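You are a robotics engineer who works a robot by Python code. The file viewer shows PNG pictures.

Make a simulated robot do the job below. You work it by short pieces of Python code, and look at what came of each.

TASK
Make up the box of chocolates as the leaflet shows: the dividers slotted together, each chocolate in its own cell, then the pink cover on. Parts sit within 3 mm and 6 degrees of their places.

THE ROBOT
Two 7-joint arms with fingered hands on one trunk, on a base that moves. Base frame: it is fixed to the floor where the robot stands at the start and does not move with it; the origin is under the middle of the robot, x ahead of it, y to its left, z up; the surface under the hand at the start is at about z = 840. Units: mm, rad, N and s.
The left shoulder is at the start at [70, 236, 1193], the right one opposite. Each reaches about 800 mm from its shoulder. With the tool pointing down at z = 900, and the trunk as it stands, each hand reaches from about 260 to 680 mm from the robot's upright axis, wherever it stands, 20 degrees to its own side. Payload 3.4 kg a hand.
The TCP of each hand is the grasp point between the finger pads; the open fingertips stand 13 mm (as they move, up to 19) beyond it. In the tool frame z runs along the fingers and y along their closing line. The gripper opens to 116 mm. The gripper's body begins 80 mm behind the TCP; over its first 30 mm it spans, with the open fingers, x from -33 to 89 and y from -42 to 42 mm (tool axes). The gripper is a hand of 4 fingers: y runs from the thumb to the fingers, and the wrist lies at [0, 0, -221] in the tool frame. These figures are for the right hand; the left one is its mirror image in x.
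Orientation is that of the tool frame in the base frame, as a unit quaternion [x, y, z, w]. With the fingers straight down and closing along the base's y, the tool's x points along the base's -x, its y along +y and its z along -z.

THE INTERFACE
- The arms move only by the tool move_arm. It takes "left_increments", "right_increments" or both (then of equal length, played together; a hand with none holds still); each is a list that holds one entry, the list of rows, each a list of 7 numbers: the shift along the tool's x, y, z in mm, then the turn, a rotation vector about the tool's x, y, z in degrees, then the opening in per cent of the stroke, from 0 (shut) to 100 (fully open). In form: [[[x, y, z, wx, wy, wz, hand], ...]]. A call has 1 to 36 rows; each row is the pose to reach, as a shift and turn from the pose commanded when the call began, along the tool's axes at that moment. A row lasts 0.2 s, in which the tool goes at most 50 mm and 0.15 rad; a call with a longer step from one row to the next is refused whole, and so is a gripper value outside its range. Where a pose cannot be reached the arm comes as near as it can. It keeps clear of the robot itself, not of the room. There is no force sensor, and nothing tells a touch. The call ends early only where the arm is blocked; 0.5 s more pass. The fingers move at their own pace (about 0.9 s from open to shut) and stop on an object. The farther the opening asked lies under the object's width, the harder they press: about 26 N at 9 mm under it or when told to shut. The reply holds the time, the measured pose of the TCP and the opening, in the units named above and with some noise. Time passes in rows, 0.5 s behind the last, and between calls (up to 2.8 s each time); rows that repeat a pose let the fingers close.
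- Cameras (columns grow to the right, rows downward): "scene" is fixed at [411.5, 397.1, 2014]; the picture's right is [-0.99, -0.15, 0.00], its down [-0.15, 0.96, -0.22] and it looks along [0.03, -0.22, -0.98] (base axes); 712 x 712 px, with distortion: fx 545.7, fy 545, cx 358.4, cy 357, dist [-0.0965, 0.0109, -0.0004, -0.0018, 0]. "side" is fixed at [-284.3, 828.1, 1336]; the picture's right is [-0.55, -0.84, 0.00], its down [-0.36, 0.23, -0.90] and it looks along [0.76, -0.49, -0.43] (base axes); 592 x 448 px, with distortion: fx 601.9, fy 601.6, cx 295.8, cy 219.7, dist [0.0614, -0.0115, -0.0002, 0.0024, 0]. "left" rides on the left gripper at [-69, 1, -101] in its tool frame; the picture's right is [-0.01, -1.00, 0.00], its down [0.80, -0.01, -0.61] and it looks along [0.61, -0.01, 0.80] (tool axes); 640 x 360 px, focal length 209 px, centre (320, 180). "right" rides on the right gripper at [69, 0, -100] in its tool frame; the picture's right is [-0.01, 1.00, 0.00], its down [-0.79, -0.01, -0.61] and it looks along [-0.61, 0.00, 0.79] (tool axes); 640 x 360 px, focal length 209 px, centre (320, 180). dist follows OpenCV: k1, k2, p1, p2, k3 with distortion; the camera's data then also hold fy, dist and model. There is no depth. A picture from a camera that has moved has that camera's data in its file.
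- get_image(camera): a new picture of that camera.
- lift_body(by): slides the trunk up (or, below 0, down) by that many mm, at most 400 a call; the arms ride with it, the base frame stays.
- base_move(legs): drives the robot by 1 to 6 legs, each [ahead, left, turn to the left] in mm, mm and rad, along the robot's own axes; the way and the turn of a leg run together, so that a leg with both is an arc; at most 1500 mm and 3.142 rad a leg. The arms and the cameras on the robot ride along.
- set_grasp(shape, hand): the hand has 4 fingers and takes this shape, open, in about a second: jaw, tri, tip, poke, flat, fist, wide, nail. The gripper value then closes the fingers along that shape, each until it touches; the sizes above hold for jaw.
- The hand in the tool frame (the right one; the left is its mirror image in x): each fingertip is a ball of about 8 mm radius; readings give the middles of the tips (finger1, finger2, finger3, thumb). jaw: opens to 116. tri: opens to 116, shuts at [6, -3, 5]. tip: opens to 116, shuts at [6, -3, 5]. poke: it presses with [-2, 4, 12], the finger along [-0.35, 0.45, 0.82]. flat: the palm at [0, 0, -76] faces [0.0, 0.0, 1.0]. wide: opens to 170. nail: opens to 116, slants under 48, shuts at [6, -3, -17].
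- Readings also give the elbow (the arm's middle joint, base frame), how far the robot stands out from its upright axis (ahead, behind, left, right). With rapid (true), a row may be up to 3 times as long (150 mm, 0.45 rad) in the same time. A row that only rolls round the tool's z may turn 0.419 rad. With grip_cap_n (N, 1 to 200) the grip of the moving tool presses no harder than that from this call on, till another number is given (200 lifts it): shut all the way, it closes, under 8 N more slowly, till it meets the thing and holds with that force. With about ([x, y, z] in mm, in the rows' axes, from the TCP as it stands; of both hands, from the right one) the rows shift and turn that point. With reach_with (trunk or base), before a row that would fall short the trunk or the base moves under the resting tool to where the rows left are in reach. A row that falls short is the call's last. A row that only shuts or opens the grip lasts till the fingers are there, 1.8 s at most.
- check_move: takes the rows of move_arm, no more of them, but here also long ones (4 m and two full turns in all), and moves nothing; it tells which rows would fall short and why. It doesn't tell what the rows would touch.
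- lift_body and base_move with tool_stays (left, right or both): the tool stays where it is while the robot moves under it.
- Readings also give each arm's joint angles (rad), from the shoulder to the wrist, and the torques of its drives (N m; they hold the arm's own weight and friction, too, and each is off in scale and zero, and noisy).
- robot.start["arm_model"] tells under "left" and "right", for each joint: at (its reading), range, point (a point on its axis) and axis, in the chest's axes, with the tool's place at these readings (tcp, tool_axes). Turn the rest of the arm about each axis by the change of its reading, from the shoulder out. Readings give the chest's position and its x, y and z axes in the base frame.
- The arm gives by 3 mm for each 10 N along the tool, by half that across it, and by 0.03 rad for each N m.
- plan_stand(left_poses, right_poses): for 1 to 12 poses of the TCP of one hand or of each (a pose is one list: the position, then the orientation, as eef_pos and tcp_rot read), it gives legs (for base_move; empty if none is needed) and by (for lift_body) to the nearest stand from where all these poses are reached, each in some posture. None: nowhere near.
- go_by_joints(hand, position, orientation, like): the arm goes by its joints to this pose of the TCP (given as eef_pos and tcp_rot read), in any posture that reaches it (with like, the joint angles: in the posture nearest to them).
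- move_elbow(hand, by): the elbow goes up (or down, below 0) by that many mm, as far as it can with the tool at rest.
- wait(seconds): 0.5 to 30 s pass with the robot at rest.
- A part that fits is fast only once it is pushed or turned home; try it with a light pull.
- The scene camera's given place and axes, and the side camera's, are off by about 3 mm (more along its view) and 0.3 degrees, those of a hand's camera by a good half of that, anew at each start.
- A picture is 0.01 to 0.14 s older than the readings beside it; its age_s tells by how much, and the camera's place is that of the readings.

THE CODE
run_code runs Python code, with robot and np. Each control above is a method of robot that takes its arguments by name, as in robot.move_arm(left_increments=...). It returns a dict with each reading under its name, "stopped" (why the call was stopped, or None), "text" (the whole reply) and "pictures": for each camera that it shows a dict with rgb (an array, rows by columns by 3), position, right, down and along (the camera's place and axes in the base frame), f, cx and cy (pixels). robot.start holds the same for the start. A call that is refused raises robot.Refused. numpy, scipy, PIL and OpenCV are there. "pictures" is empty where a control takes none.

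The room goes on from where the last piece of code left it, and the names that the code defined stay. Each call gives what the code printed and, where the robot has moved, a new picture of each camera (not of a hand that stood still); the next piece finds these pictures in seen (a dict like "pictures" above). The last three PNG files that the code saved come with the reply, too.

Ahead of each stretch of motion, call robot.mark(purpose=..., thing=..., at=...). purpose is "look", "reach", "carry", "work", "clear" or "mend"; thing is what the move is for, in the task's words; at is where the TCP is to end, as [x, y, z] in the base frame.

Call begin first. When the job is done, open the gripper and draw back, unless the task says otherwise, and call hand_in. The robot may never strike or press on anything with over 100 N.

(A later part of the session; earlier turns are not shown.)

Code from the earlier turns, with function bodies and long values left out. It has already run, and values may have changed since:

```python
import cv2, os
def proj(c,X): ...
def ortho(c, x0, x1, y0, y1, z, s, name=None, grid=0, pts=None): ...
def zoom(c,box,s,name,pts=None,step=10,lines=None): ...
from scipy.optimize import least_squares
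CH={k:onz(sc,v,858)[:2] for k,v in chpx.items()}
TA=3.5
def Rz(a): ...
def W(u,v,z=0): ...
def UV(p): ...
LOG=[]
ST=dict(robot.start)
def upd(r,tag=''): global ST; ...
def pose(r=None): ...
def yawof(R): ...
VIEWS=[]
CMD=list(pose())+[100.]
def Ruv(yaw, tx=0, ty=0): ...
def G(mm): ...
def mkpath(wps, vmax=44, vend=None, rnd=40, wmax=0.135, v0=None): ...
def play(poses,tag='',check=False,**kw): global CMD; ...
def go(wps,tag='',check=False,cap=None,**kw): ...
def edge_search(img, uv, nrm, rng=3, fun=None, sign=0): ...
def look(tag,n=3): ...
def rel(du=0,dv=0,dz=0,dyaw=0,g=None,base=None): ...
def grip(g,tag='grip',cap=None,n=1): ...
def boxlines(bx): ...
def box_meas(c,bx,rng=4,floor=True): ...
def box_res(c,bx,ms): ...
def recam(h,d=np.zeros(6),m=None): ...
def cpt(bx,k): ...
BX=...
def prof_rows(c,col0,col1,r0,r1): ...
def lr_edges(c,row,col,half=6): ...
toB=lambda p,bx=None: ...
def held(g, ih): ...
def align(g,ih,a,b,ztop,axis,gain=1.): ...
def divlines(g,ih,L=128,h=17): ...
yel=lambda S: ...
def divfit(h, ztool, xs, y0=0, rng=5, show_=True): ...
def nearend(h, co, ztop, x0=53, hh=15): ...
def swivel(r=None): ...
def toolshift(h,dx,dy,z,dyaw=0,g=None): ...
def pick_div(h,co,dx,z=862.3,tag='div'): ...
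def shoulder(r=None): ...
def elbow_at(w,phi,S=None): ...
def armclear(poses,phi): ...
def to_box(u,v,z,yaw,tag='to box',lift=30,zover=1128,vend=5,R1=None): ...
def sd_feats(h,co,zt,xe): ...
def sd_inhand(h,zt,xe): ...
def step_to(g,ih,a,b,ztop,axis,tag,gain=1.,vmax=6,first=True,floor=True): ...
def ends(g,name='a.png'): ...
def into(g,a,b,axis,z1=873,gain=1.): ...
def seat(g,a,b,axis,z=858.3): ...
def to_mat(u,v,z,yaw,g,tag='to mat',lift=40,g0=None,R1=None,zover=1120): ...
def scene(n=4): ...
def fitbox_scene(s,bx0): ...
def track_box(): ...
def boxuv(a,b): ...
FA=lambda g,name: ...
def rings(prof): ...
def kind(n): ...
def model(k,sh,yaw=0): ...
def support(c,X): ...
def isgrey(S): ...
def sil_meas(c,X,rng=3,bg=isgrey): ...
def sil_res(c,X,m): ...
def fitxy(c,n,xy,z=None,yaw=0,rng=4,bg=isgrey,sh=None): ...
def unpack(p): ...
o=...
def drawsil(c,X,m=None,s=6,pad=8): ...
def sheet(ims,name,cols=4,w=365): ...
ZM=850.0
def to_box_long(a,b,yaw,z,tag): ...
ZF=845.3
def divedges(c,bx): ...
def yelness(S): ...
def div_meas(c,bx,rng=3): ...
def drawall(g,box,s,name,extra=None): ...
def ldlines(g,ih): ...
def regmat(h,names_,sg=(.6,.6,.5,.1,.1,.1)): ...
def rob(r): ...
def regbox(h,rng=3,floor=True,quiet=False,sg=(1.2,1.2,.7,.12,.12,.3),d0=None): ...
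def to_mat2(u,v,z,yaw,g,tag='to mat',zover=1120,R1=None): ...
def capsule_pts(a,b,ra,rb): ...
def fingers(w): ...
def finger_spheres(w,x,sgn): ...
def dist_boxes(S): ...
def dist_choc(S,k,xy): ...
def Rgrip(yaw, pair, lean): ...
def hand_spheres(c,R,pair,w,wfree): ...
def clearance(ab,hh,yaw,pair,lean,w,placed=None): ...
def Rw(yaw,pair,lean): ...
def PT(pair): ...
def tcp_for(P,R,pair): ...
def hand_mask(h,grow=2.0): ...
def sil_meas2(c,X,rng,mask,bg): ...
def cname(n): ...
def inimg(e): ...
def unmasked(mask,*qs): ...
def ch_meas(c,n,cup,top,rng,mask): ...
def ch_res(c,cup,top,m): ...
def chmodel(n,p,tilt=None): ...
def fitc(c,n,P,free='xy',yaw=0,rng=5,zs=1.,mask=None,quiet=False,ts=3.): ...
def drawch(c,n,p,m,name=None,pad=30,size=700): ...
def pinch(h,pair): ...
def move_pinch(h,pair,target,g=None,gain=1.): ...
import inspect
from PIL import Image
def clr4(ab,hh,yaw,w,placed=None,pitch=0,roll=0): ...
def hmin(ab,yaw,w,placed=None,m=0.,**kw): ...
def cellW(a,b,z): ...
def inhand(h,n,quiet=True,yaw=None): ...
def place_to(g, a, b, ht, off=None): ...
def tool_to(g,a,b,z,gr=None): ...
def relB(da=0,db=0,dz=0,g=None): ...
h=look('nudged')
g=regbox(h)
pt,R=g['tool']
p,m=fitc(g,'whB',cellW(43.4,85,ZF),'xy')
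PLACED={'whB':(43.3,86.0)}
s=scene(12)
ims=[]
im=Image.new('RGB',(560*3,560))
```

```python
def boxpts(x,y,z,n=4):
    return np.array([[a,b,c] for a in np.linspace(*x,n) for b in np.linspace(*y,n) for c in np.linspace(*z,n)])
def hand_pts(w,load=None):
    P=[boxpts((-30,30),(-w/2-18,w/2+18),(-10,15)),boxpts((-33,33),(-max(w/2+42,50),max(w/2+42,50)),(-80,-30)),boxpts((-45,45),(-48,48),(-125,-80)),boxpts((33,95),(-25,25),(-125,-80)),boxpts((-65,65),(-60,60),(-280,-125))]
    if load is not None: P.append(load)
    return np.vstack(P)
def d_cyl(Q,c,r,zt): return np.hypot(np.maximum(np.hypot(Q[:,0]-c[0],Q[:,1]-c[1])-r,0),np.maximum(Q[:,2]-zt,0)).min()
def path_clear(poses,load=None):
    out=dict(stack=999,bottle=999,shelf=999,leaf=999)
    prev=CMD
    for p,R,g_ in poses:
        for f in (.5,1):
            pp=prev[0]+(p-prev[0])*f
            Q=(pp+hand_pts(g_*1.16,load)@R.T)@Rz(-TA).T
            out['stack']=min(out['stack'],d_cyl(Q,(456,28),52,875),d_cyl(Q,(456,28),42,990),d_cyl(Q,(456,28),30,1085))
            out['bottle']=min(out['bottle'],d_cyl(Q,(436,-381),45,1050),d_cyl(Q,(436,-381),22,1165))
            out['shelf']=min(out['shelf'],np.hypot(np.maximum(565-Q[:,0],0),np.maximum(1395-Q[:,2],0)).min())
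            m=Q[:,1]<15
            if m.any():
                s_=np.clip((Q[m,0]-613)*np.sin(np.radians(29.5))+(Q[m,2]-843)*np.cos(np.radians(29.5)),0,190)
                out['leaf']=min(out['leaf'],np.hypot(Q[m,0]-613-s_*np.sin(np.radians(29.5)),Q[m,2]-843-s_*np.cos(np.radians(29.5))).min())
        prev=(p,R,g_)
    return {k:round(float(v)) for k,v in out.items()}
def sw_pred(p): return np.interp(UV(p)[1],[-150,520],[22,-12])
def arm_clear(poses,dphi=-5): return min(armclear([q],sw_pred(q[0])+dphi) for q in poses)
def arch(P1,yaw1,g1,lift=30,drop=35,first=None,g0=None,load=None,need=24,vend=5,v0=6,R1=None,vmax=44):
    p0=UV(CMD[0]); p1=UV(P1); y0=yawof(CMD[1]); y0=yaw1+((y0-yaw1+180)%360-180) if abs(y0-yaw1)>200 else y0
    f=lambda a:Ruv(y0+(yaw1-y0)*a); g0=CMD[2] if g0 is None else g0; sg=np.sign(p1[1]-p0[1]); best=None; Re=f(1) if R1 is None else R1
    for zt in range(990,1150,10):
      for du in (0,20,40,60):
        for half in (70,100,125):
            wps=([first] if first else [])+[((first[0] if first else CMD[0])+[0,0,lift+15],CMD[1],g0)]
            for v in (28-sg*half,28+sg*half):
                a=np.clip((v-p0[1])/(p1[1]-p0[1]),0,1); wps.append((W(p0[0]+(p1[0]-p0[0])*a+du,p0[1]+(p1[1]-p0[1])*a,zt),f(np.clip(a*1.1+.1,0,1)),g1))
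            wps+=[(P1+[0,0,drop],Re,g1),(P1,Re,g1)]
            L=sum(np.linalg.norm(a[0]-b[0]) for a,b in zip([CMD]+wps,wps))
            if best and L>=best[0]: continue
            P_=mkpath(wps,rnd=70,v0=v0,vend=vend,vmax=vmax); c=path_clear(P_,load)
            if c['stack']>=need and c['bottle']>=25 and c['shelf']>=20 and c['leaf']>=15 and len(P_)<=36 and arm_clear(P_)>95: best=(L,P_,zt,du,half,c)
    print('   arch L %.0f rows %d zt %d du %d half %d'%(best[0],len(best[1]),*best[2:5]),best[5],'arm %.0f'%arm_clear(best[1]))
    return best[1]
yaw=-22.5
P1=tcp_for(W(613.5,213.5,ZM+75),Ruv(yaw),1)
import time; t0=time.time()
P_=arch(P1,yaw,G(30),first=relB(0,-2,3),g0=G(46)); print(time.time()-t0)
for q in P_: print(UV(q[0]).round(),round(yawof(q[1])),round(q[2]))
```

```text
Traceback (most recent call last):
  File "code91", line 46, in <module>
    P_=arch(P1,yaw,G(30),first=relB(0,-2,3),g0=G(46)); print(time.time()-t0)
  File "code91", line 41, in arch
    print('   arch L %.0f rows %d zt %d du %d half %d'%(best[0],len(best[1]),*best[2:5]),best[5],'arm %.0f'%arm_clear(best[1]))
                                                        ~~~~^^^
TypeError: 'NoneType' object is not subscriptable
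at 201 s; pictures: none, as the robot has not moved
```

```python
print(path_clear([tuple(CMD)]), arm_clear([tuple(CMD)]))
print(path_clear([(P1,Ruv(yaw),G(30))]), [armclear([(P1,Ruv(yaw),0)],ph) for ph in (-5,0,5,10,20)], sw_pred(P1))
for v in (-60,0,50,100,150,200):
    print(v,[round(armclear([(W(580,v,z),Ruv(0),0)],sw_pred(W(580,v,z))-5)) for z in (950,1000,1030,1060,1100)])
```

```text
{'stack': 13, 'bottle': 196, 'shelf': 241, 'leaf': 50} 121.85304853499585
{'stack': 13, 'bottle': 361, 'shelf': 186, 'leaf': 63} [np.float64(101.19177773872903), np.float64(112.78483494316848), np.float64(124.61946515275419), np.float64(136.37319248031878), np.float64(159.0654614182558)] 3.932083400192429
-60 [157, 191, 212, 232, 258]
0 [137, 175, 197, 219, 247]
50 [127, 166, 189, 211, 239]
100 [123, 161, 183, 204, 230]
150 [123, 157, 177, 196, 220]
200 [122, 152, 169, 186, 207]
at 201 s; pictures: none, as the robot has not moved
```

```python
def path_clear(poses,load=None,start=None):
    out=dict(stack=999,bottle=999,shelf=999,leaf=999)
    prev=start or CMD; ends=[prev[0],poses[-1][0]]
    for p,R,g_ in poses:
        for f in (.5,1):
            pp=prev[0]+(p-prev[0])*f
            # slow, well-known ends may pass nearer
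            bonus=float(np.interp(min(np.linalg.norm(pp[:2]-e[:2]) for e in ends),[5,40],[14,0]))
            Q=(pp+hand_pts(g_*1.16,load)@R.T)@Rz(-TA).T
            out['stack']=min(out['stack'],bonus+min(d_cyl(Q,(456,28),52,875),d_cyl(Q,(456,28),42,990),d_cyl(Q,(456,28),30,1085)))
            out['bottle']=min(out['bottle'],bonus+min(d_cyl(Q,(436,-381),45,1050),d_cyl(Q,(436,-381),22,1165)))
            out['shelf']=min(out['shelf'],np.hypot(np.maximum(565-Q[:,0],0),np.maximum(1395-Q[:,2],0)).min())
            m=Q[:,1]<15
            if m.any():
                s_=np.clip((Q[m,0]-613)*np.sin(np.radians(29.5))+(Q[m,2]-843)*np.cos(np.radians(29.5)),0,190)
                out['leaf']=min(out['leaf'],np.hypot(Q[m,0]-613-s_*np.sin(np.radians(29.5)),Q[m,2]-843-s_*np.cos(np.radians(29.5))).min())
        prev=(p,R,g_)
    return {k:round(float(v)) for k,v in out.items()}
t0=time.time()
P_=arch(P1,yaw,G(30),first=relB(0,-2,3),g0=G(46)); print(time.time()-t0)
for q in P_: print(UV(q[0]).round(),round(yawof(q[1])),round(q[2]))
```

```text
arch L 453 rows 18 zt 990 du 60 half 70 {'stack': 27, 'bottle': 208, 'shelf': 125, 'leaf': 27} arm 110
2.407310962677002
[533. -82. 879.] 2 40
[533. -82. 890.] 2 40
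[534. -82. 907.] 2 40
[540. -78. 926.] 2 39
[558. -69. 945.] 0 35
[581. -55. 965.] -2 31
[603. -33. 982.] -4 26
[620.  -0. 990.] -8 26
[634.  39. 990.] -11 26
[644.  78. 989.] -15 26
[647. 114. 985.] -18 26
[644. 145. 979.] -19 26
[638. 172. 973.] -21 26
[634. 194. 967.] -22 26
[631. 204. 956.] -23 26
[631. 206. 944.] -23 26
[631. 206. 934.] -23 26
[631. 206. 929.] -23 26
at 201 s; pictures: none, as the robot has not moved
```

```python
src=inspect.getsource(arch).replace("c['leaf']>=15","c['leaf']>=45").replace('need=24','need=27').replace("for du in (0,20,40,60)","for du in (0,15,30,45)")
exec(src); ARCH_SRC=src
P_=arch(P1,yaw,G(30),first=relB(0,-2,3),g0=G(46))
robot.mark(purpose='reach',thing='purple chocolate',at=[float(x) for x in P1-[0,0,53]])
play(P_,'to purA',check=True)
print('swivel',swivel(),'elbow',UV(ST['right_elbow']))
h=look('over purA')
p,m=fitc(h,'purA',np.r_[CH['purA'],ZM],'xyr',yaw=-19)
drawch(h,'purA',p,m,'d.png')
print(armclear([(P1-[0,0,53],Ruv(yaw),0)],swivel()-3))
s=track_box()
```

```text
arch L 502 rows 19 zt 1020 du 45 half 100 {'stack': 27, 'bottle': 208, 'shelf': 95, 'leaf': 51} arm 110
[to purA] rows 19  meas-cmd uvz [-0.58  0.66  0.6 ] rot(deg,uvz) [ 0.09 -0.14  0.13] open 29.7 stopped None
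swivel -5.262607132019984 elbow [ 386.08   15.66 1159.3 ]
   look over purA tool uvz [629.88 206.9  930.9 ] yaw -22.38 lean [0.11 0.02] -cmd [-1.1   0.85  1.4 ]
   fitc purA uvz [613.93 214.77 850.  ] yaw -21.3 tilt [0. 0.] bias [-0.09  0.24] n [23, 36] res 0.19
71.08121049777996
   box by scene [ 474.18 -184.37    2.6 ] was [ 474.54 -184.19    2.4 ] n 189
at 205 s; pictures: scene, right, side, d.png
```

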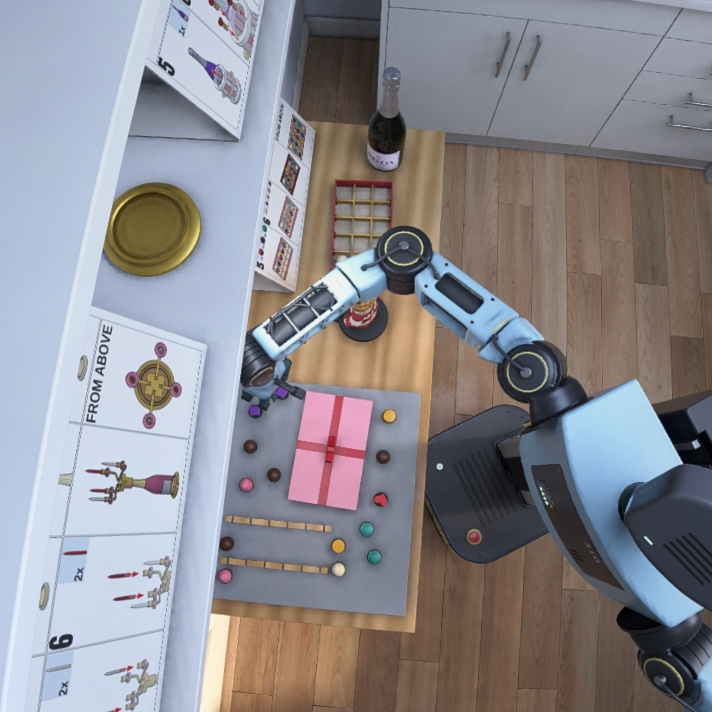

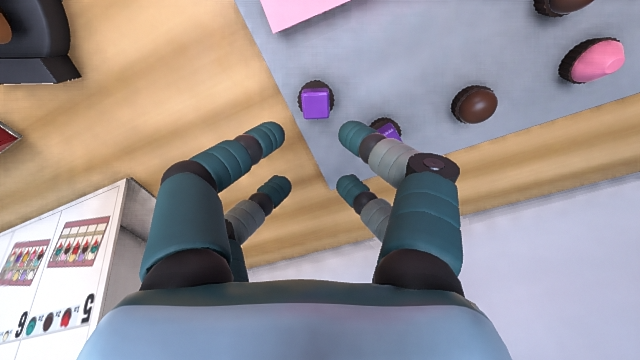

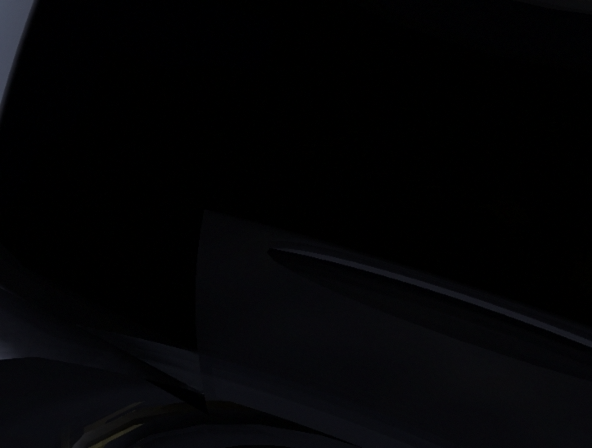

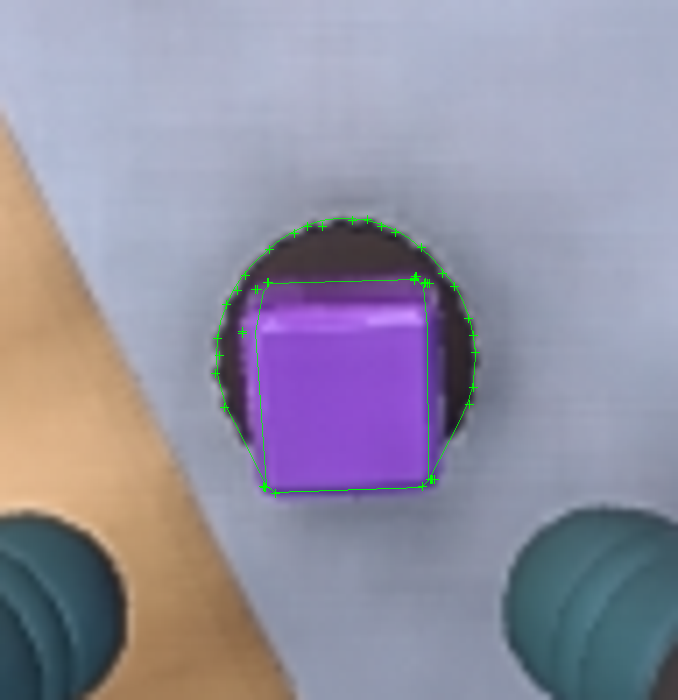

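```python
BX[:3]=[474.54,-184.19,2.40]
def cube_pts(hw=10.5,bev=1.5,top=25.3):
    q=[]
    for a in(-1,1):
        for b in(-1,1):
            for i,j in((0,bev*.6),(bev*.6,0)):
                q+=[[a*(hw-i),b*(hw-j),9.4],[a*(hw-i),b*(hw-j),top-bev]]
            q.append([a*(hw-bev),b*(hw-bev),top])
    return np.array(q)
def hull_of(c,X):
    uv=proj(c,X); return uv[cv2.convexHull(uv.astype(np.float32),returnPoints=False)[:,0]]
def hull_samples(H,step=1.5,trim=1.):
    P=[];N=[]; c0=H.mean(0)
    for a,b in zip(H,np.roll(H,-1,0)):
        L=np.linalg.norm(b-a)
        if L<2*trim+1: continue
        t=(b-a)/L; n=np.array([t[1],-t[0]]); n*=np.sign(n@((a+b)/2-c0))
        for s_ in np.arange(trim,L-trim,step): P.append(a+t*s_); N.append(n)
    return np.array(P),np.array(N)
def hull_dist(H,E):
    c0=H.mean(0); a=H; b=np.roll(H,-1,0); t=b-a; L=np.linalg.norm(t,axis=1); k=L>1e-6; t=t[k]/L[k,None]; a=a[k]
    n=np.c_[t[:,1],-t[:,0]]; n*=np.sign(((a-c0)*n).sum(1))[:,None]
    return (E@n.T-(a*n).sum(1)).max(1)
PURF=lambda S:S[...,2]-S[...,1]*1.0
def place_pts(X,p): return X@Rz(p[3]).T+p[:3]
def cubefit(c,p,free=(0,1,3),size=False,name=None,hw=None):
    p=np.array(p[:4],float); mask=hand_mask(c); img=c['rgb'].astype(float); sh=np.array([hw or CUBE[0]])
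    for it in range(4):
        P,N=hull_samples(hull_of(c,place_pts(cube_pts(sh[0]),p)))
        e,w=edge_search(img,P,N,3 if it<2 else 2,fun=PURF,sign=-1); ok=(w>12)&inimg(e)&unmasked(mask,e,e+1.5*N)
        def f(q):
            pp=p.copy(); pp[list(free)]=q[:len(free)]; s_=q[len(free)] if size else sh[0]
            return np.r_[rob(hull_dist(hull_of(c,place_pts(cube_pts(s_),pp)),e[ok])/.5),(pp[:3]-p[:3])/5]
        o=least_squares(f,np.r_[p[list(free)],sh if size else []]); p[list(free)]=o.x[:len(free)]
        if size: sh=o.x[len(free):]
    print('   cubefit uvz',UV(p[:3]),'yaw %.1f'%(p[3]-TA),'hw',sh,'n',ok.sum(),'res %.2f'%(np.median(np.abs(o.fun))*.5))
    if name:
        H=hull_of(c,place_pts(cube_pts(sh[0]),p)); lo=(H.min(0)-25).astype(int); hi=(H.max(0)+25).astype(int)
        zoom(c,(*lo,*hi),700/max(hi-lo),name,step=0,lines=[np.vstack([H,H[:1]])],pts=e[ok][::2])
    return p
CUBE=[10.5]
pc=cubefit(h,p,size=True,name='d.png')
```

```text
cubefit uvz [614.39 214.56 850.  ] yaw -19.6 hw [10.] n 64 res 0.29
at 205 s; pictures: d.png
```

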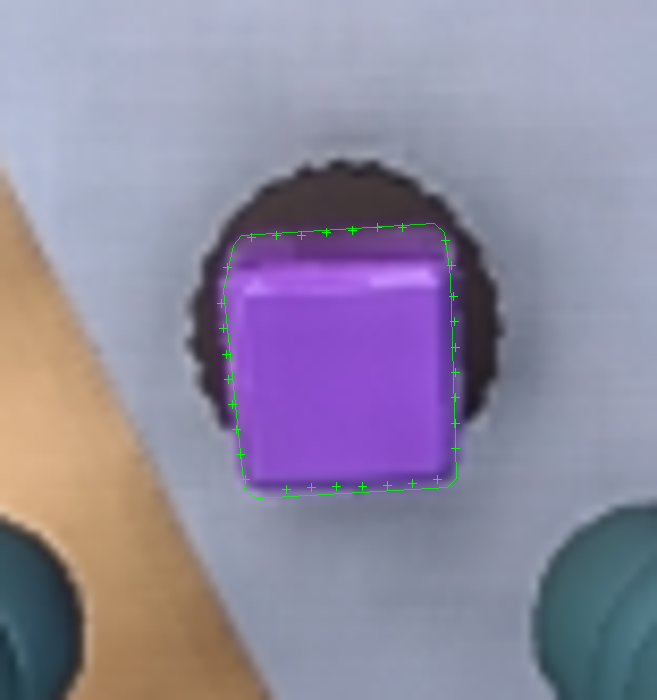

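```python
CUBE=[10.1]
upd(robot.move_elbow(hand='right',by=60),'elbow'); print('swivel',swivel(),'elbow',UV(ST['right_elbow']),UV(pose()[0]-CMD[0]))
yaw=pc[3]-TA; R=Ruv(yaw)
err=np.array([0,0,0.])
h2=look('after elbow'); err=h2['tool'][0]-CMD[0]
T=tcp_for(np.r_[pc[:2],ZM+36],R,1)-err
go([(T,R,G(27))],'lower',vend=6)
print('swivel',swivel(),'elbow',UV(ST['right_elbow']),armclear([(T-[0,0,16],R,0)],swivel()-2))
h=look('near purA'); pc=cubefit(h,pc,name='d.png'); print(UV(pinch(h,1)))
```

```text
swivel 14.64711041224489 elbow [ 398.86   19.99 1219.7 ] [-0.4   0.44  0.8 ]
   look after elbow tool uvz [630.07 206.67 931.13] yaw -22.38 lean [0.2  0.07] -cmd [-0.91  0.62  1.63]
[lower] rows 4  meas-cmd uvz [-1.55 -0.96  0.53] rot(deg,uvz) [-0.05 -0.22 -0.14] open 27.7 stopped None
swivel 17.760542287346546 elbow [ 400.79   30.19 1208.2 ] 118.43204752190015
   look near purA tool uvz [631.81 206.76 889.49] yaw -19.67 lean [ 0.22 -0.07] -cmd [-1.32 -0.63  0.62]
   cubefit uvz [613.17 213.82 850.  ] yaw -19.5 hw [10.1] n 85 res 0.18
[614.01 213.33 884.91]
at 208 s; pictures: scene, right, side, d.png
```

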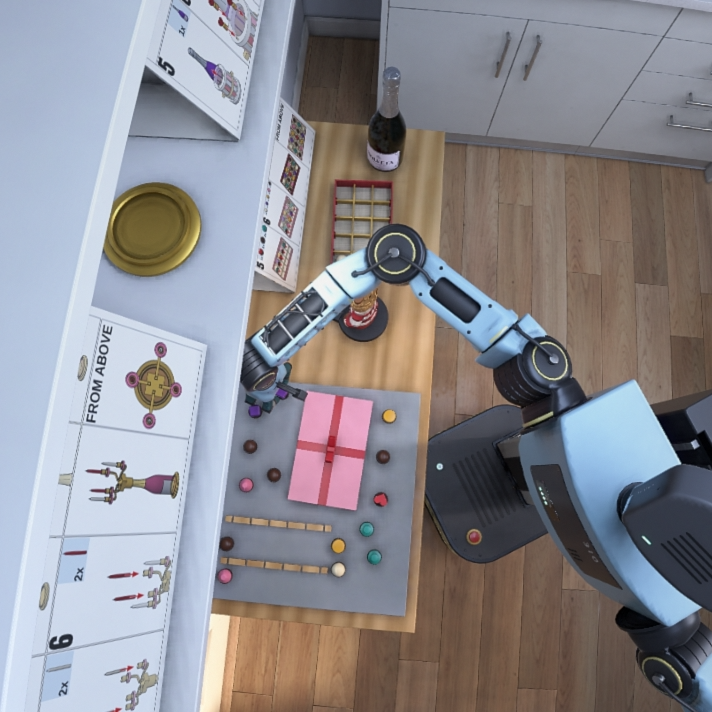

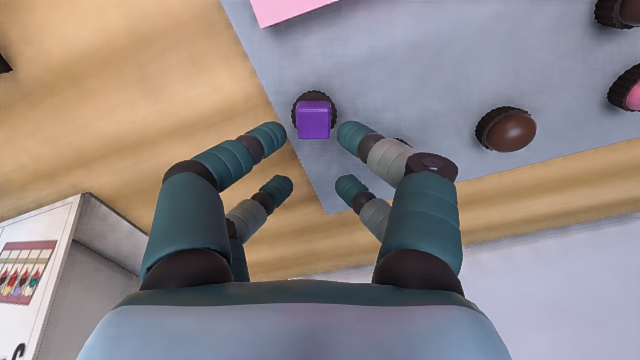

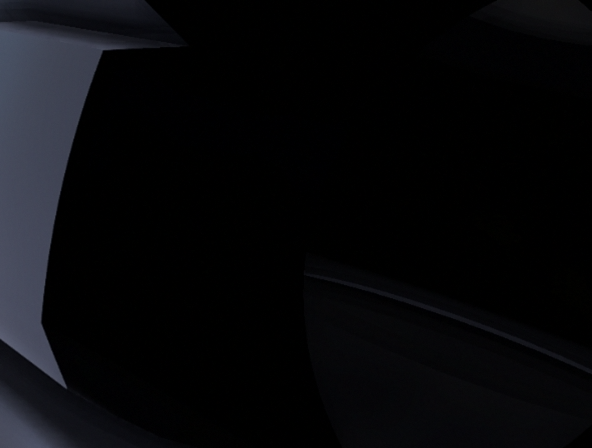

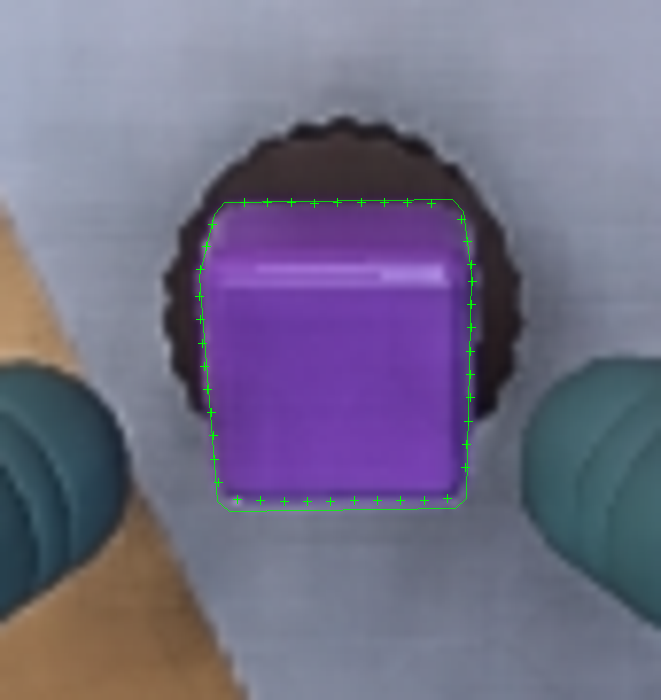

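```python
_cp=cube_pts
def cube_pts(hw=10.1,bev=1.5,top=24.5): return _cp(hw,bev,top)
pc=cubefit(h,pc)
go([move_pinch(h,1,np.r_[pc[:2],ZM+20.0])],'down',vend=4)
print(UV(pose()[0]+pose()[1]@PT(1)))
grip(0,'close',cap=4); print(ST['time'],ST['right_fingertips'])
robot.mark(purpose='carry',thing='purple chocolate',at=[float(x) for x in cellW(62,43,873)])
play([rel(dz=3),rel(dz=8),rel(dz=13)],'lift'); print(ST['time'],ST['right_fingertips'])
h=look('purA lifted'); q=pinch(h,1); print(UV(q))
pc2=cubefit(h,np.r_[q[:2],q[2]-20,pc[3]],free=(0,1,2,3),name='d.png')
pt,R=h['tool']; print(R.T@(pc2[:3]-pt),pc2[3]-TA-yawof(R))
```

```text
cubefit uvz [613.11 213.83 850.  ] yaw -19.5 hw [10.1] n 81 res 0.26
[down] rows 3  meas-cmd uvz [-0.68 -0.15  0.74] rot(deg,uvz) [-0.05 -0.22 -0.14] open 27.7 stopped None
[613.76 214.32 870.12]
[close] rows 1  meas-cmd uvz [-0.67 -0.05  0.84] rot(deg,uvz) [-0.05 -0.22 -0.14] open 12.1 stopped None
210.2 [[18.7, 18.7, 5.9], [-18.8, 8.8, 4.8], [-18.6, -9.4, 4.8], [17.3, -19.1, 4.9]]
[lift] rows 3  meas-cmd uvz [-0.35  0.34  1.64] rot(deg,uvz) [-0.05 -0.22 -0.14] open 11.4 stopped None
211.3 [[19.1, 16.7, 5.5], [-19.0, 7.0, 3.5], [-18.8, -6.2, 4.2], [17.3, -16.2, 4.1]]
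   look purA lifted tool uvz [632.08 207.68 887.89] yaw -19.66 lean [ 0.25 -0.1 ] -cmd [-0.15 -0.19  0.94]
[614.28 214.26 883.3 ]
   cubefit uvz [615.27 213.85 859.69] yaw -19.4 hw [10.1] n 54 res 0.08
[18.05  0.15 28.12] 0.2385980250164863
at 211 s; pictures: scene, right, side, d.png
```

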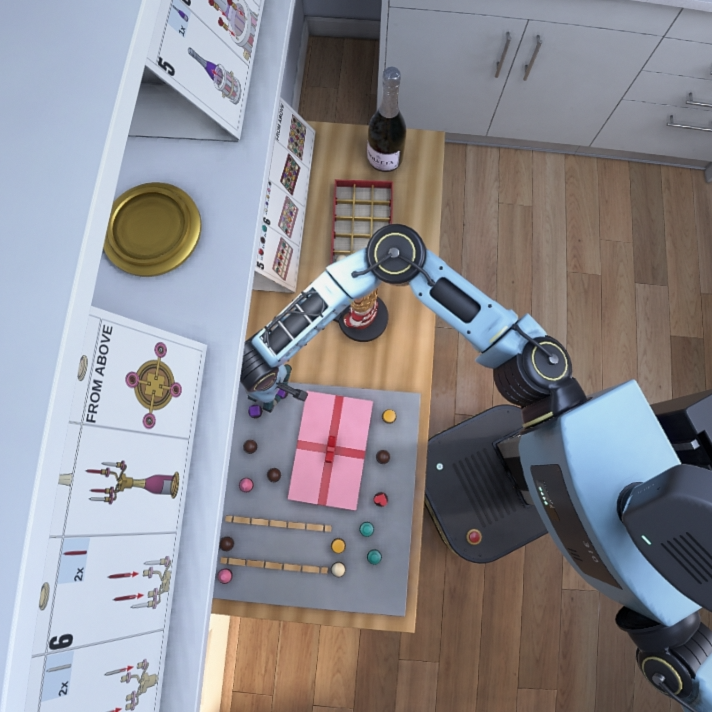

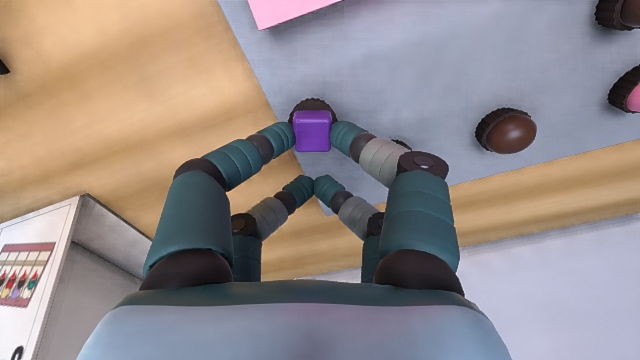

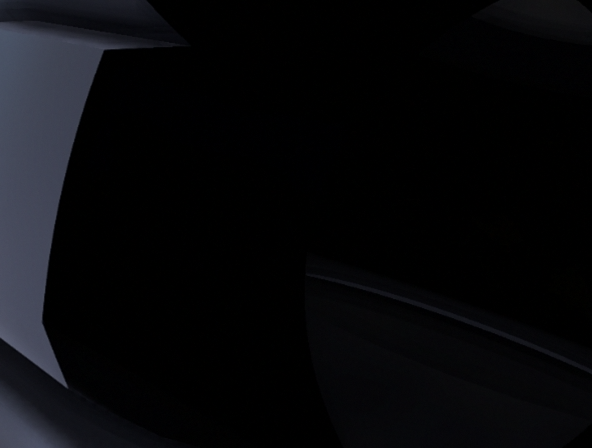

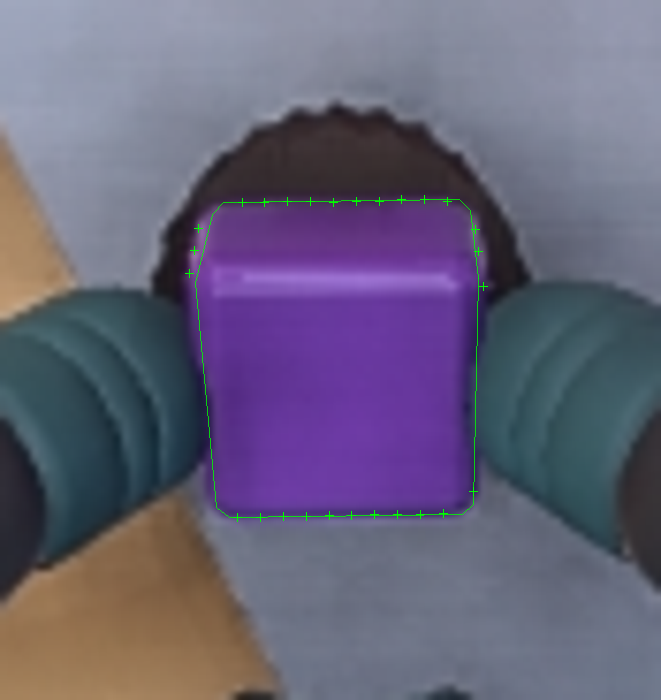

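```python
def infix(h,pfit,x):
    # slide a fitted point along the view ray to tool x
    pt,R=h['tool']; o=R.T@(h['position']-pt); q=R.T@(pfit[:3]+[0,0,18]-pt); q2=o+(q-o)*(x-o[0])/(q[0]-o[0]); return q2+[0,0,18]
OFFc=infix(h,pc2,19.6); print(OFFc)
Rb=Ruv(BX[2]); P1=cellW(43,43,ZF+27)-Rb@OFFc
P_=arch(P1,BX[2],0,lift=20,drop=30,load=boxpts((4,34),(-15,15),(0,26)))
play(P_,'to box',check=True); print(ST['right_fingertips'],swivel())
h=look('over cell'); g=regbox(h); pt,R=g['tool']
pc3=cubefit(g,np.r_[pt+R@OFFc,yawof(R)+TA],free=(0,1,2,3),name='d.png'); o=infix(g,pc3,19.6); print(o,toB(pt+R@o),pc3[3]-TA-BX[2])
```

```text
[19.6   0.28 24.58]
Traceback (most recent call last):
  File "code98", line 7, in <module>
    P_=arch(P1,BX[2],0,lift=20,drop=30,load=boxpts((4,34),(-15,15),(0,26)))
TypeError: 'NoneType' object is not subscriptable
at 211 s; pictures: none, as the robot has not moved
```

```python
def sw_pred(p): return np.interp(UV(p)[1],[-150,200,520],[22,-4,-11])
def arm_clear(poses,dphi=-4):
    off=swivel()-sw_pred(CMD[0])
    return min(armclear([q],sw_pred(q[0])+dphi+off*np.exp(-np.linalg.norm(q[0]-CMD[0])/200)) for q in poses)
P_=arch(P1,BX[2],0,lift=20,drop=30,load=boxpts((4,34),(-15,15),(0,26)))
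play(P_,'to box',check=True); print(ST['right_fingertips'],swivel())
h=look('over cell'); g=regbox(h); pt,R=g['tool']
pc3=cubefit(g,np.r_[pt+R@OFFc,yawof(R)+TA],free=(0,1,2,3),name='d.png'); o=infix(g,pc3,19.6); print(o,toB(pt+R@o),pc3[3]-TA-BX[2])
```

```text
arch L 517 rows 19 zt 1030 du 30 half 70 {'stack': 27, 'bottle': 152, 'shelf': 85, 'leaf': 60} arm 122
[to box] rows 19  meas-cmd uvz [-1.94 -1.04 -0.28] rot(deg,uvz) [ 0.12  0.11 -0.17] open 11.4 stopped None
[[19.1, 16.7, 5.5], [-19.0, 7.0, 3.5], [-18.8, -6.2, 4.2], [17.3, -16.2, 4.1]] -11.124793246369071
   look over cell tool uvz [ 534.62 -139.85  895.99] yaw 2.22 lean [-0.02  0.03] -cmd [-0.67 -0.97 -0.89]
   reg d [-0.03  0.91  0.2  -0.11 -0.02 -0.23] n 117 140 sd [0.21 0.16 0.18] | tool in box [ 61.89  42.7  896.19] yaw -0.41 lean [-0.01 -0.08]
   cubefit uvz [ 515.81 -139.33  870.85] yaw 2.0 hw [10.1] n 52 res 0.06
[19.6   0.33 23.6 ] [ 42.29  43.14 872.59] -0.4381947067170038
at 216 s; pictures: scene, right, side, d.png
```

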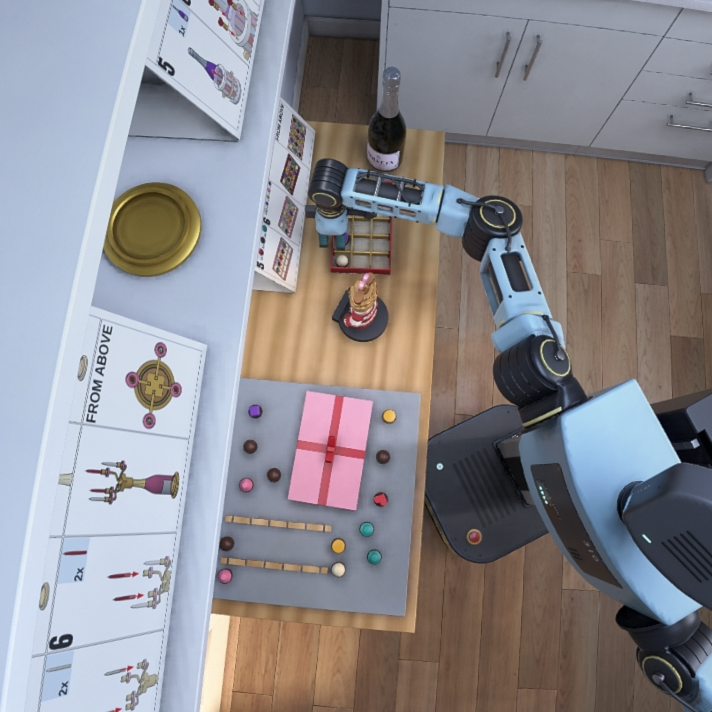

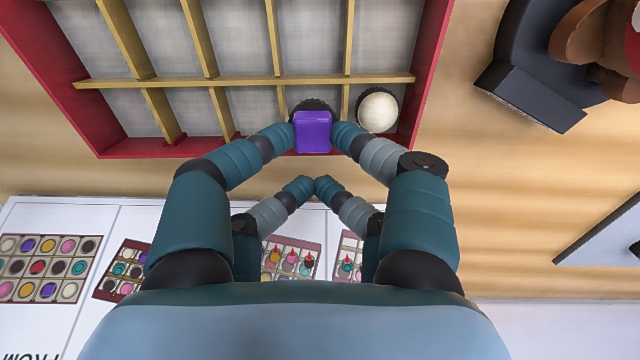

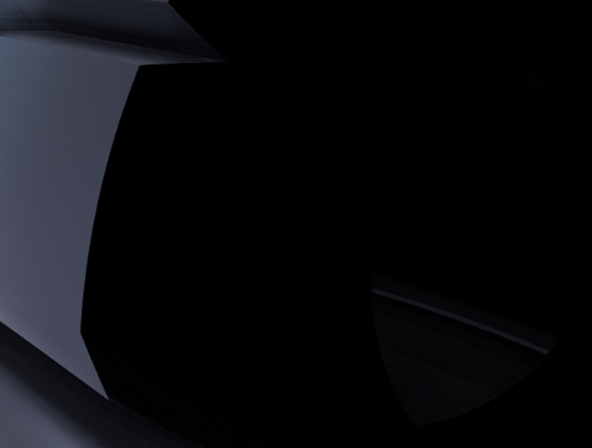

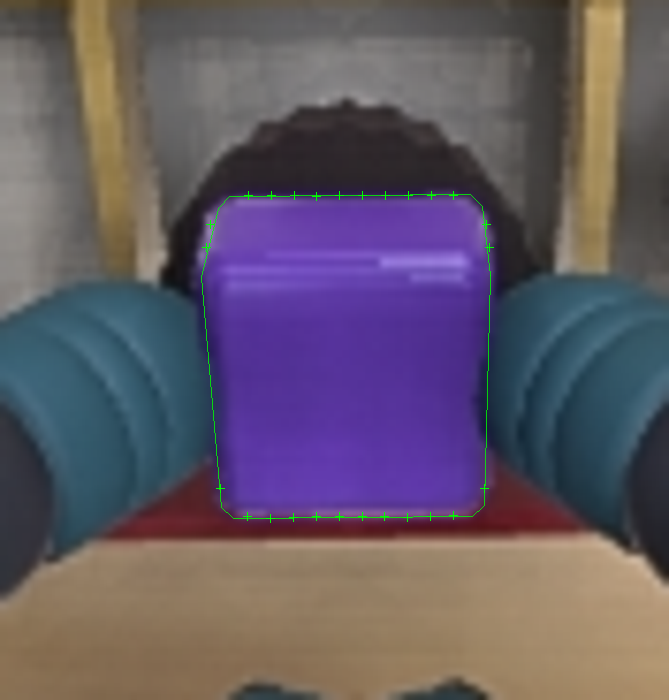

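```python
w=place_to(g,43.2,43,22.0,off=OFFc); w=(w[0],Rz(.4)@w[1],w[2])
go([w],'down',vend=4)
h=look('low'); g=regbox(h); pt,R=g['tool']; c_=toB(pt+R@OFFc); print('choc',c_)
assert abs(c_[0]-43.2)<1.5 and abs(c_[1]-43)<1.5 and c_[2]<850.5
robot.mark(purpose='clear',thing='purple chocolate',at=[float(x) for x in CMD[0]])
play([(CMD[0],CMD[1],G(x)) for x in (14,17.2,20.4,24)],'open'); print(ST['time'],ST['right_fingertips'])
h=look('released'); g=regbox(h)
pc3=cubefit(g,np.r_[cellW(43,43,ZF),BX[2]+TA],free=(0,1,3),name='d.png'); print(toB(pc3[:3]),pc3[3]-TA-BX[2])
```

```text
[down] rows 4  meas-cmd uvz [-0.68 -1.53 -0.92] rot(deg,uvz) [ 0.11 -0.   -0.23] open 11.4 stopped None
   look low tool uvz [ 535.54 -140.28  871.61] yaw 2.68 lean [-0.03  0.08] -cmd [-0.66 -1.36 -0.71]
   reg d [-0.02  0.74  0.24 -0.12 -0.   -0.16] n 104 148 sd [0.18 0.12 0.16] | tool in box [ 62.8   42.06 871.85] yaw 0.12 lean [-0.04 -0.04]
choc [ 43.18  42.28 847.28]
[open] rows 4  meas-cmd uvz [-0.99 -1.72  0.88] rot(deg,uvz) [ 0.11 -0.   -0.11] open 26.6 stopped None
218.5 [[19.1, 24.1, 4.0], [-19.5, 19.3, 4.1], [-18.1, -20.8, 3.7], [17.8, -20.8, 5.1]]
   look released tool uvz [ 535.58 -140.35  873.74] yaw 2.68 lean [-0.05  0.06] -cmd [-0.63 -1.43  1.43]
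   reg d [-0.09 -3.48 -0.95 -0.07  0.01 -0.43] n 87 134 sd [0.2  0.18 0.23] | tool in box [ 62.58  37.78 872.8 ] yaw -0.15 lean [-0.06 -0.01]
   cubefit uvz [ 516.67 -139.43  845.3 ] yaw 2.4 hw [10.1] n 76 res 0.25
[ 43.97  42.96 845.3 ] -0.0271804400002833
at 219 s; pictures: scene, right, side, d.png
```

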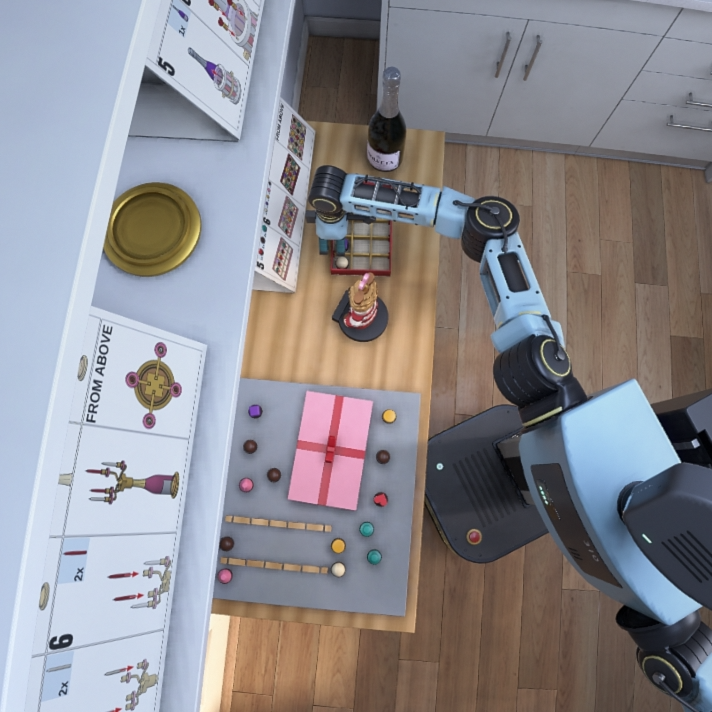

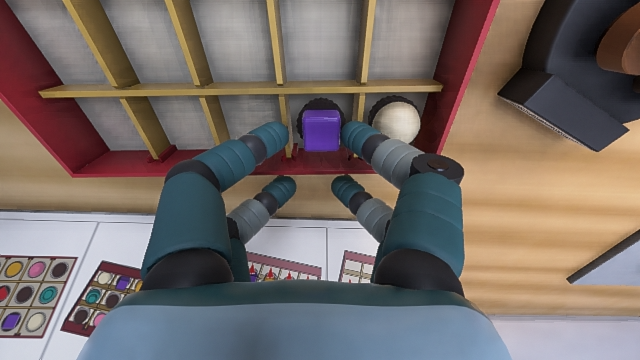

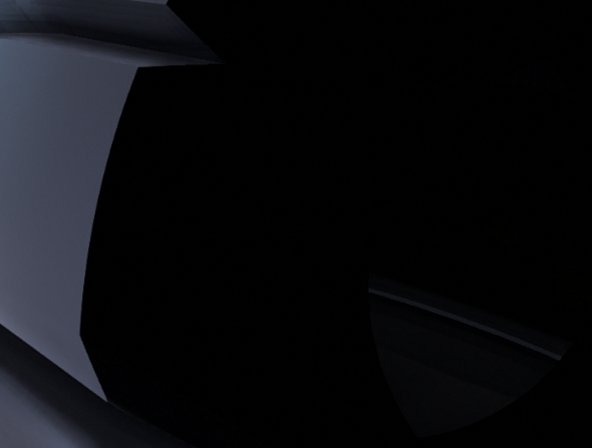

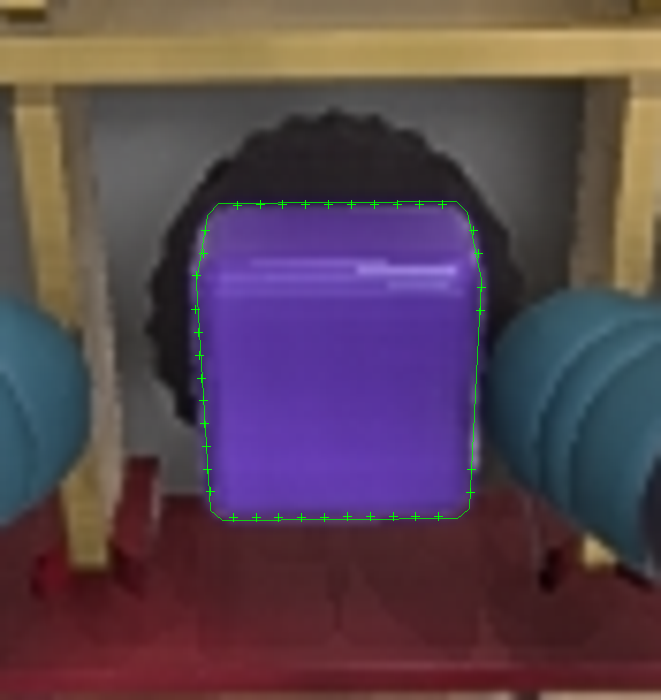

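```python
def box_update(h,d0,free_z=False,rng=6):
    # camera offset d0 is known from the last view: refit the box pose instead
    global BX
    c=recam(h,np.array(d0)); b0=BX.copy()
    for it in range(4):
        rr=rng if it==0 else 3; ms=box_meas(c,BX,rr,True); md=div_meas(c,BX,rr); B1=BX.copy()
        def f(q):
            bx=B1.copy(); bx[:3]=q
            r=[rob((box_res(c,bx,ms)+.25)/.6)*.7]
            for k,(X,e,n) in md.items():
                Xb=(X-W(*B1[:2],0))@Rz(-TA-B1[2]).T; X2=Xb@Rz(TA+bx[2]).T+W(*bx[:2],0)
                r.append(rob((((proj(c,X2)-e)*n).sum(1)+.1))*(.6 if k[0]=='s' else .4))
            return np.concatenate(r)
        BX[:3]=least_squares(f,B1[:3]).x
    print('   box',BX[:3],'was',b0[:3])
d0=np.r_[W(-.02,.74,.0),-.12,0,-.16]
BX[1]+=4.3
box_update(h,d0); g=regbox(h)
pc3=cubefit(g,np.r_[cellW(43,43,ZF),BX[2]+TA],free=(0,1,3)); print(toB(pc3[:3]),pc3[3]-TA-BX[2])
p,m=fitc(g,'whB',cellW(43.3,86,ZF),'xy'); print(toB(p[:3]))
drawch(g,'whB',p,m,'d.png',pad=45)
pt,R=g['tool']; print([toB(pt+R@t).round(1) for t in np.array(ST['right_fingertips'])])
```

```text
box [ 475.53 -181.2     2.78] was [ 474.54 -179.89    2.4 ]
   reg d [ 0.84 -0.3  -1.19 -0.09 -0.01 -0.13] n 106 138 sd [0.16 0.13 0.15] | tool in box [ 62.78  37.55 872.55] yaw -0.22 lean [-0.04 -0.04]
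   cubefit uvz [ 517.49 -136.35  845.3 ] yaw 2.7 hw [10.1] n 76 res 0.25
[ 44.08  42.76 845.3 ] -0.06398000389524716
   fitc whB uvz [514.41 -92.12 845.3 ] yaw -3.5 tilt [0. 0.] bias [ 0.31 -0.29] n [14, 21] res 0.27
[ 43.14  87.09 845.3 ]
[array([ 43.8,  61.7, 868.6]), array([ 82.4,  56.8, 868.4]), array([ 80.8,  16.7, 868.9]), array([ 44.9,  16.8, 867.5])]
at 219 s; pictures: d.png
```

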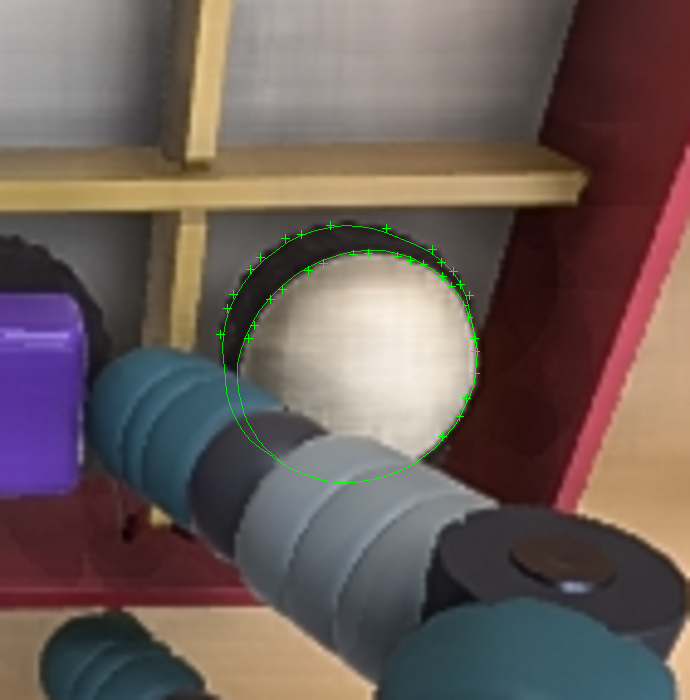

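```python
PLACED['whB']=(43.1,87.1); PLACED['purA']=(44.0,42.9)
def goto_pick(n,yaw,thing,w=26,zh=40,first=None,lift=30,pair=0,dv=0):
    R=Ruv(yaw); P1=tcp_for(np.r_[CH[n],ZM+zh]+W(.5,1+dv,0),R,pair)
    P_=arch(P1,yaw,G(w),first=first,lift=lift)
    robot.mark(purpose='reach',thing=thing,at=[float(x) for x in P1-[0,0,zh-8.4]])
    play(P_,'to '+n,check=True)
    print('   swivel %.0f'%swivel(),'elbow',UV(ST['right_elbow']).round(),'stack dist at grip %.0f'%armclear([(P1-[0,0,zh-8],R,0)],swivel()-2))
    return look('over '+n)
h=goto_pick('yelA',0,'yellow chocolate',dv=2.5,first=relB(0,.3,8))
p,m=fitc(h,'yelA',np.r_[CH['yelA'],ZM]+W(0,2.5,0),'xy'); print(UV(pinch(h,0)))
drawch(h,'yelA',p,m,'d.png')
b0=BX.copy(); s=track_box()
```

```text
Traceback (most recent call last):
  File "code102", line 10, in <module>
    h=goto_pick('yelA',0,'yellow chocolate',dv=2.5,first=relB(0,.3,8))
  File "code102", line 5, in goto_pick
    P_=arch(P1,yaw,G(w),first=first,lift=lift)
TypeError: 'NoneType' object is not subscriptable
at 219 s; pictures: none, as the robot has not moved
```

```python
def arch_wps(P1,yaw1,g1,zt,du,half,lift=30,drop=35,first=None,g0=None,R1=None):
    p0=UV(CMD[0]); p1=UV(P1); y0=yawof(CMD[1]); y0=yaw1+((y0-yaw1+180)%360-180) if abs(y0-yaw1)>200 else y0
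    f=lambda a:Ruv(y0+(yaw1-y0)*a); g0=CMD[2] if g0 is None else g0; sg=np.sign(p1[1]-p0[1]); Re=f(1) if R1 is None else R1
    wps=([first] if first else [])+[((first[0] if first else CMD[0])+[0,0,lift+15],CMD[1],g0)]
    for v in (28-sg*half,28+sg*half):
        a=np.clip((v-p0[1])/(p1[1]-p0[1]),0,1); wps.append((W(p0[0]+(p1[0]-p0[0])*a+du,p0[1]+(p1[1]-p0[1])*a,zt),f(np.clip(a*1.1+.1,0,1)),g1))
    return wps+[(P1+[0,0,drop],Re,g1),(P1,Re,g1)]
P1=tcp_for(np.r_[CH['yelA'],ZM+40],Ruv(0),0)
for zt,du,half in ((1120,0,100),(1130,0,125),(1140,0,125),(1130,-30,125)):
    P_=mkpath(arch_wps(P1,0,G(26),zt,du,half,first=relB(0,.3,8)),rnd=70,v0=6,vend=5); print(zt,du,half,len(P_),path_clear(P_),arm_clear(P_))
print(path_clear([tuple(CMD)]))
```

```text
1120 0 100 24 {'stack': 17, 'bottle': 152, 'shelf': 4, 'leaf': 49} 143.39436909884867
1130 0 125 26 {'stack': 30, 'bottle': 152, 'shelf': 0, 'leaf': 49} 143.39436909884867
1140 0 125 26 {'stack': 39, 'bottle': 152, 'shelf': 0, 'leaf': 49} 143.39436909884867
1130 -30 125 26 {'stack': 30, 'bottle': 152, 'shelf': 12, 'leaf': 49} 143.39436909884867
{'stack': 83, 'bottle': 152, 'shelf': 243, 'leaf': 48}
at 219 s; pictures: none, as the robot has not moved
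```

```python
def arch(P1,yaw1,g1,lift=30,drop=35,first=None,g0=None,load=None,need=27,vend=5,v0=6,R1=None,vmax=44,zts=range(1000,1160,10)):
    C=[]
    for zt in zts:
        for du in (-75,-60,-45,-30,-15,0,15,30,45):
            for half in (70,100,125):
                wps=arch_wps(P1,yaw1,g1,zt,du,half,lift,drop,first,g0,R1)
                C.append((sum(np.linalg.norm(a[0]-b[0]) for a,b in zip([CMD]+wps,wps)),zt,du,half,wps))
    C.sort(key=lambda c:c[0])
    for L,zt,du,half,wps in C:
        P_=mkpath(wps,rnd=70,v0=v0,vend=vend,vmax=vmax); c=path_clear(P_,load)
        if c['stack']>=need and c['bottle']>=25 and c['shelf']>=20 and c['leaf']>=min(45,path_clear([tuple(CMD)])['leaf']-3,path_clear([P_[-1]],start=P_[-1])['leaf']-3) and len(P_)<=36 and arm_clear(P_)>95:
            print('   arch L %.0f rows %d zt %d du %d half %d'%(L,len(P_),zt,du,half),c,'arm %.0f'%arm_clear(P_)); return P_
    raise RuntimeError('no path')
h=goto_pick('yelA',0,'yellow chocolate',dv=2.5,first=relB(0,.3,8))
p,m=fitc(h,'yelA',np.r_[CH['yelA'],ZM]+W(0,2.5,0),'xy'); print(UV(pinch(h,0)))
drawch(h,'yelA',p,m,'d.png')
b0=BX.copy(); s=track_box()
```

```text
arch L 780 rows 25 zt 1140 du -45 half 100 {'stack': 34, 'bottle': 152, 'shelf': 25, 'leaf': 49} arm 141
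Traceback (most recent call last):
  File "code104", line 15, in <module>
    h=goto_pick('yelA',0,'yellow chocolate',dv=2.5,first=relB(0,.3,8))
  File "code102", line 7, in goto_pick
    play(P_,'to '+n,check=True)
    ~~~~^^^^^^^^^^^^^^^^^^^^^^^
  File "code14", line 33, in play
    if 'every row is in reach' not in r['text']: raise RuntimeError(r['text'])
                                                 ^^^^^^^^^^^^^^^^^^^^^^^^^^^^^
RuntimeError: right hand would fall short: row 17, 18, 19, 20, 21, 22, 23, 24, 25 (row 17: joint 4 at its end (1 is at the shoulder); short by 37.0 mm and 0.0 rad; the last pose is in reach with the trunk moved by 50.0 mm; with reach_with the robot looks for a place from which the rows are in reach)
right fingertips at the last pose, as now bent (base frame): [[346.0, 290.0, 890.0], [384.0, 287.0, 890.0], [387.0, 248.0, 890.0], [350.0, 245.0, 889.0]]
at 219 s; pictures: scene, side
```

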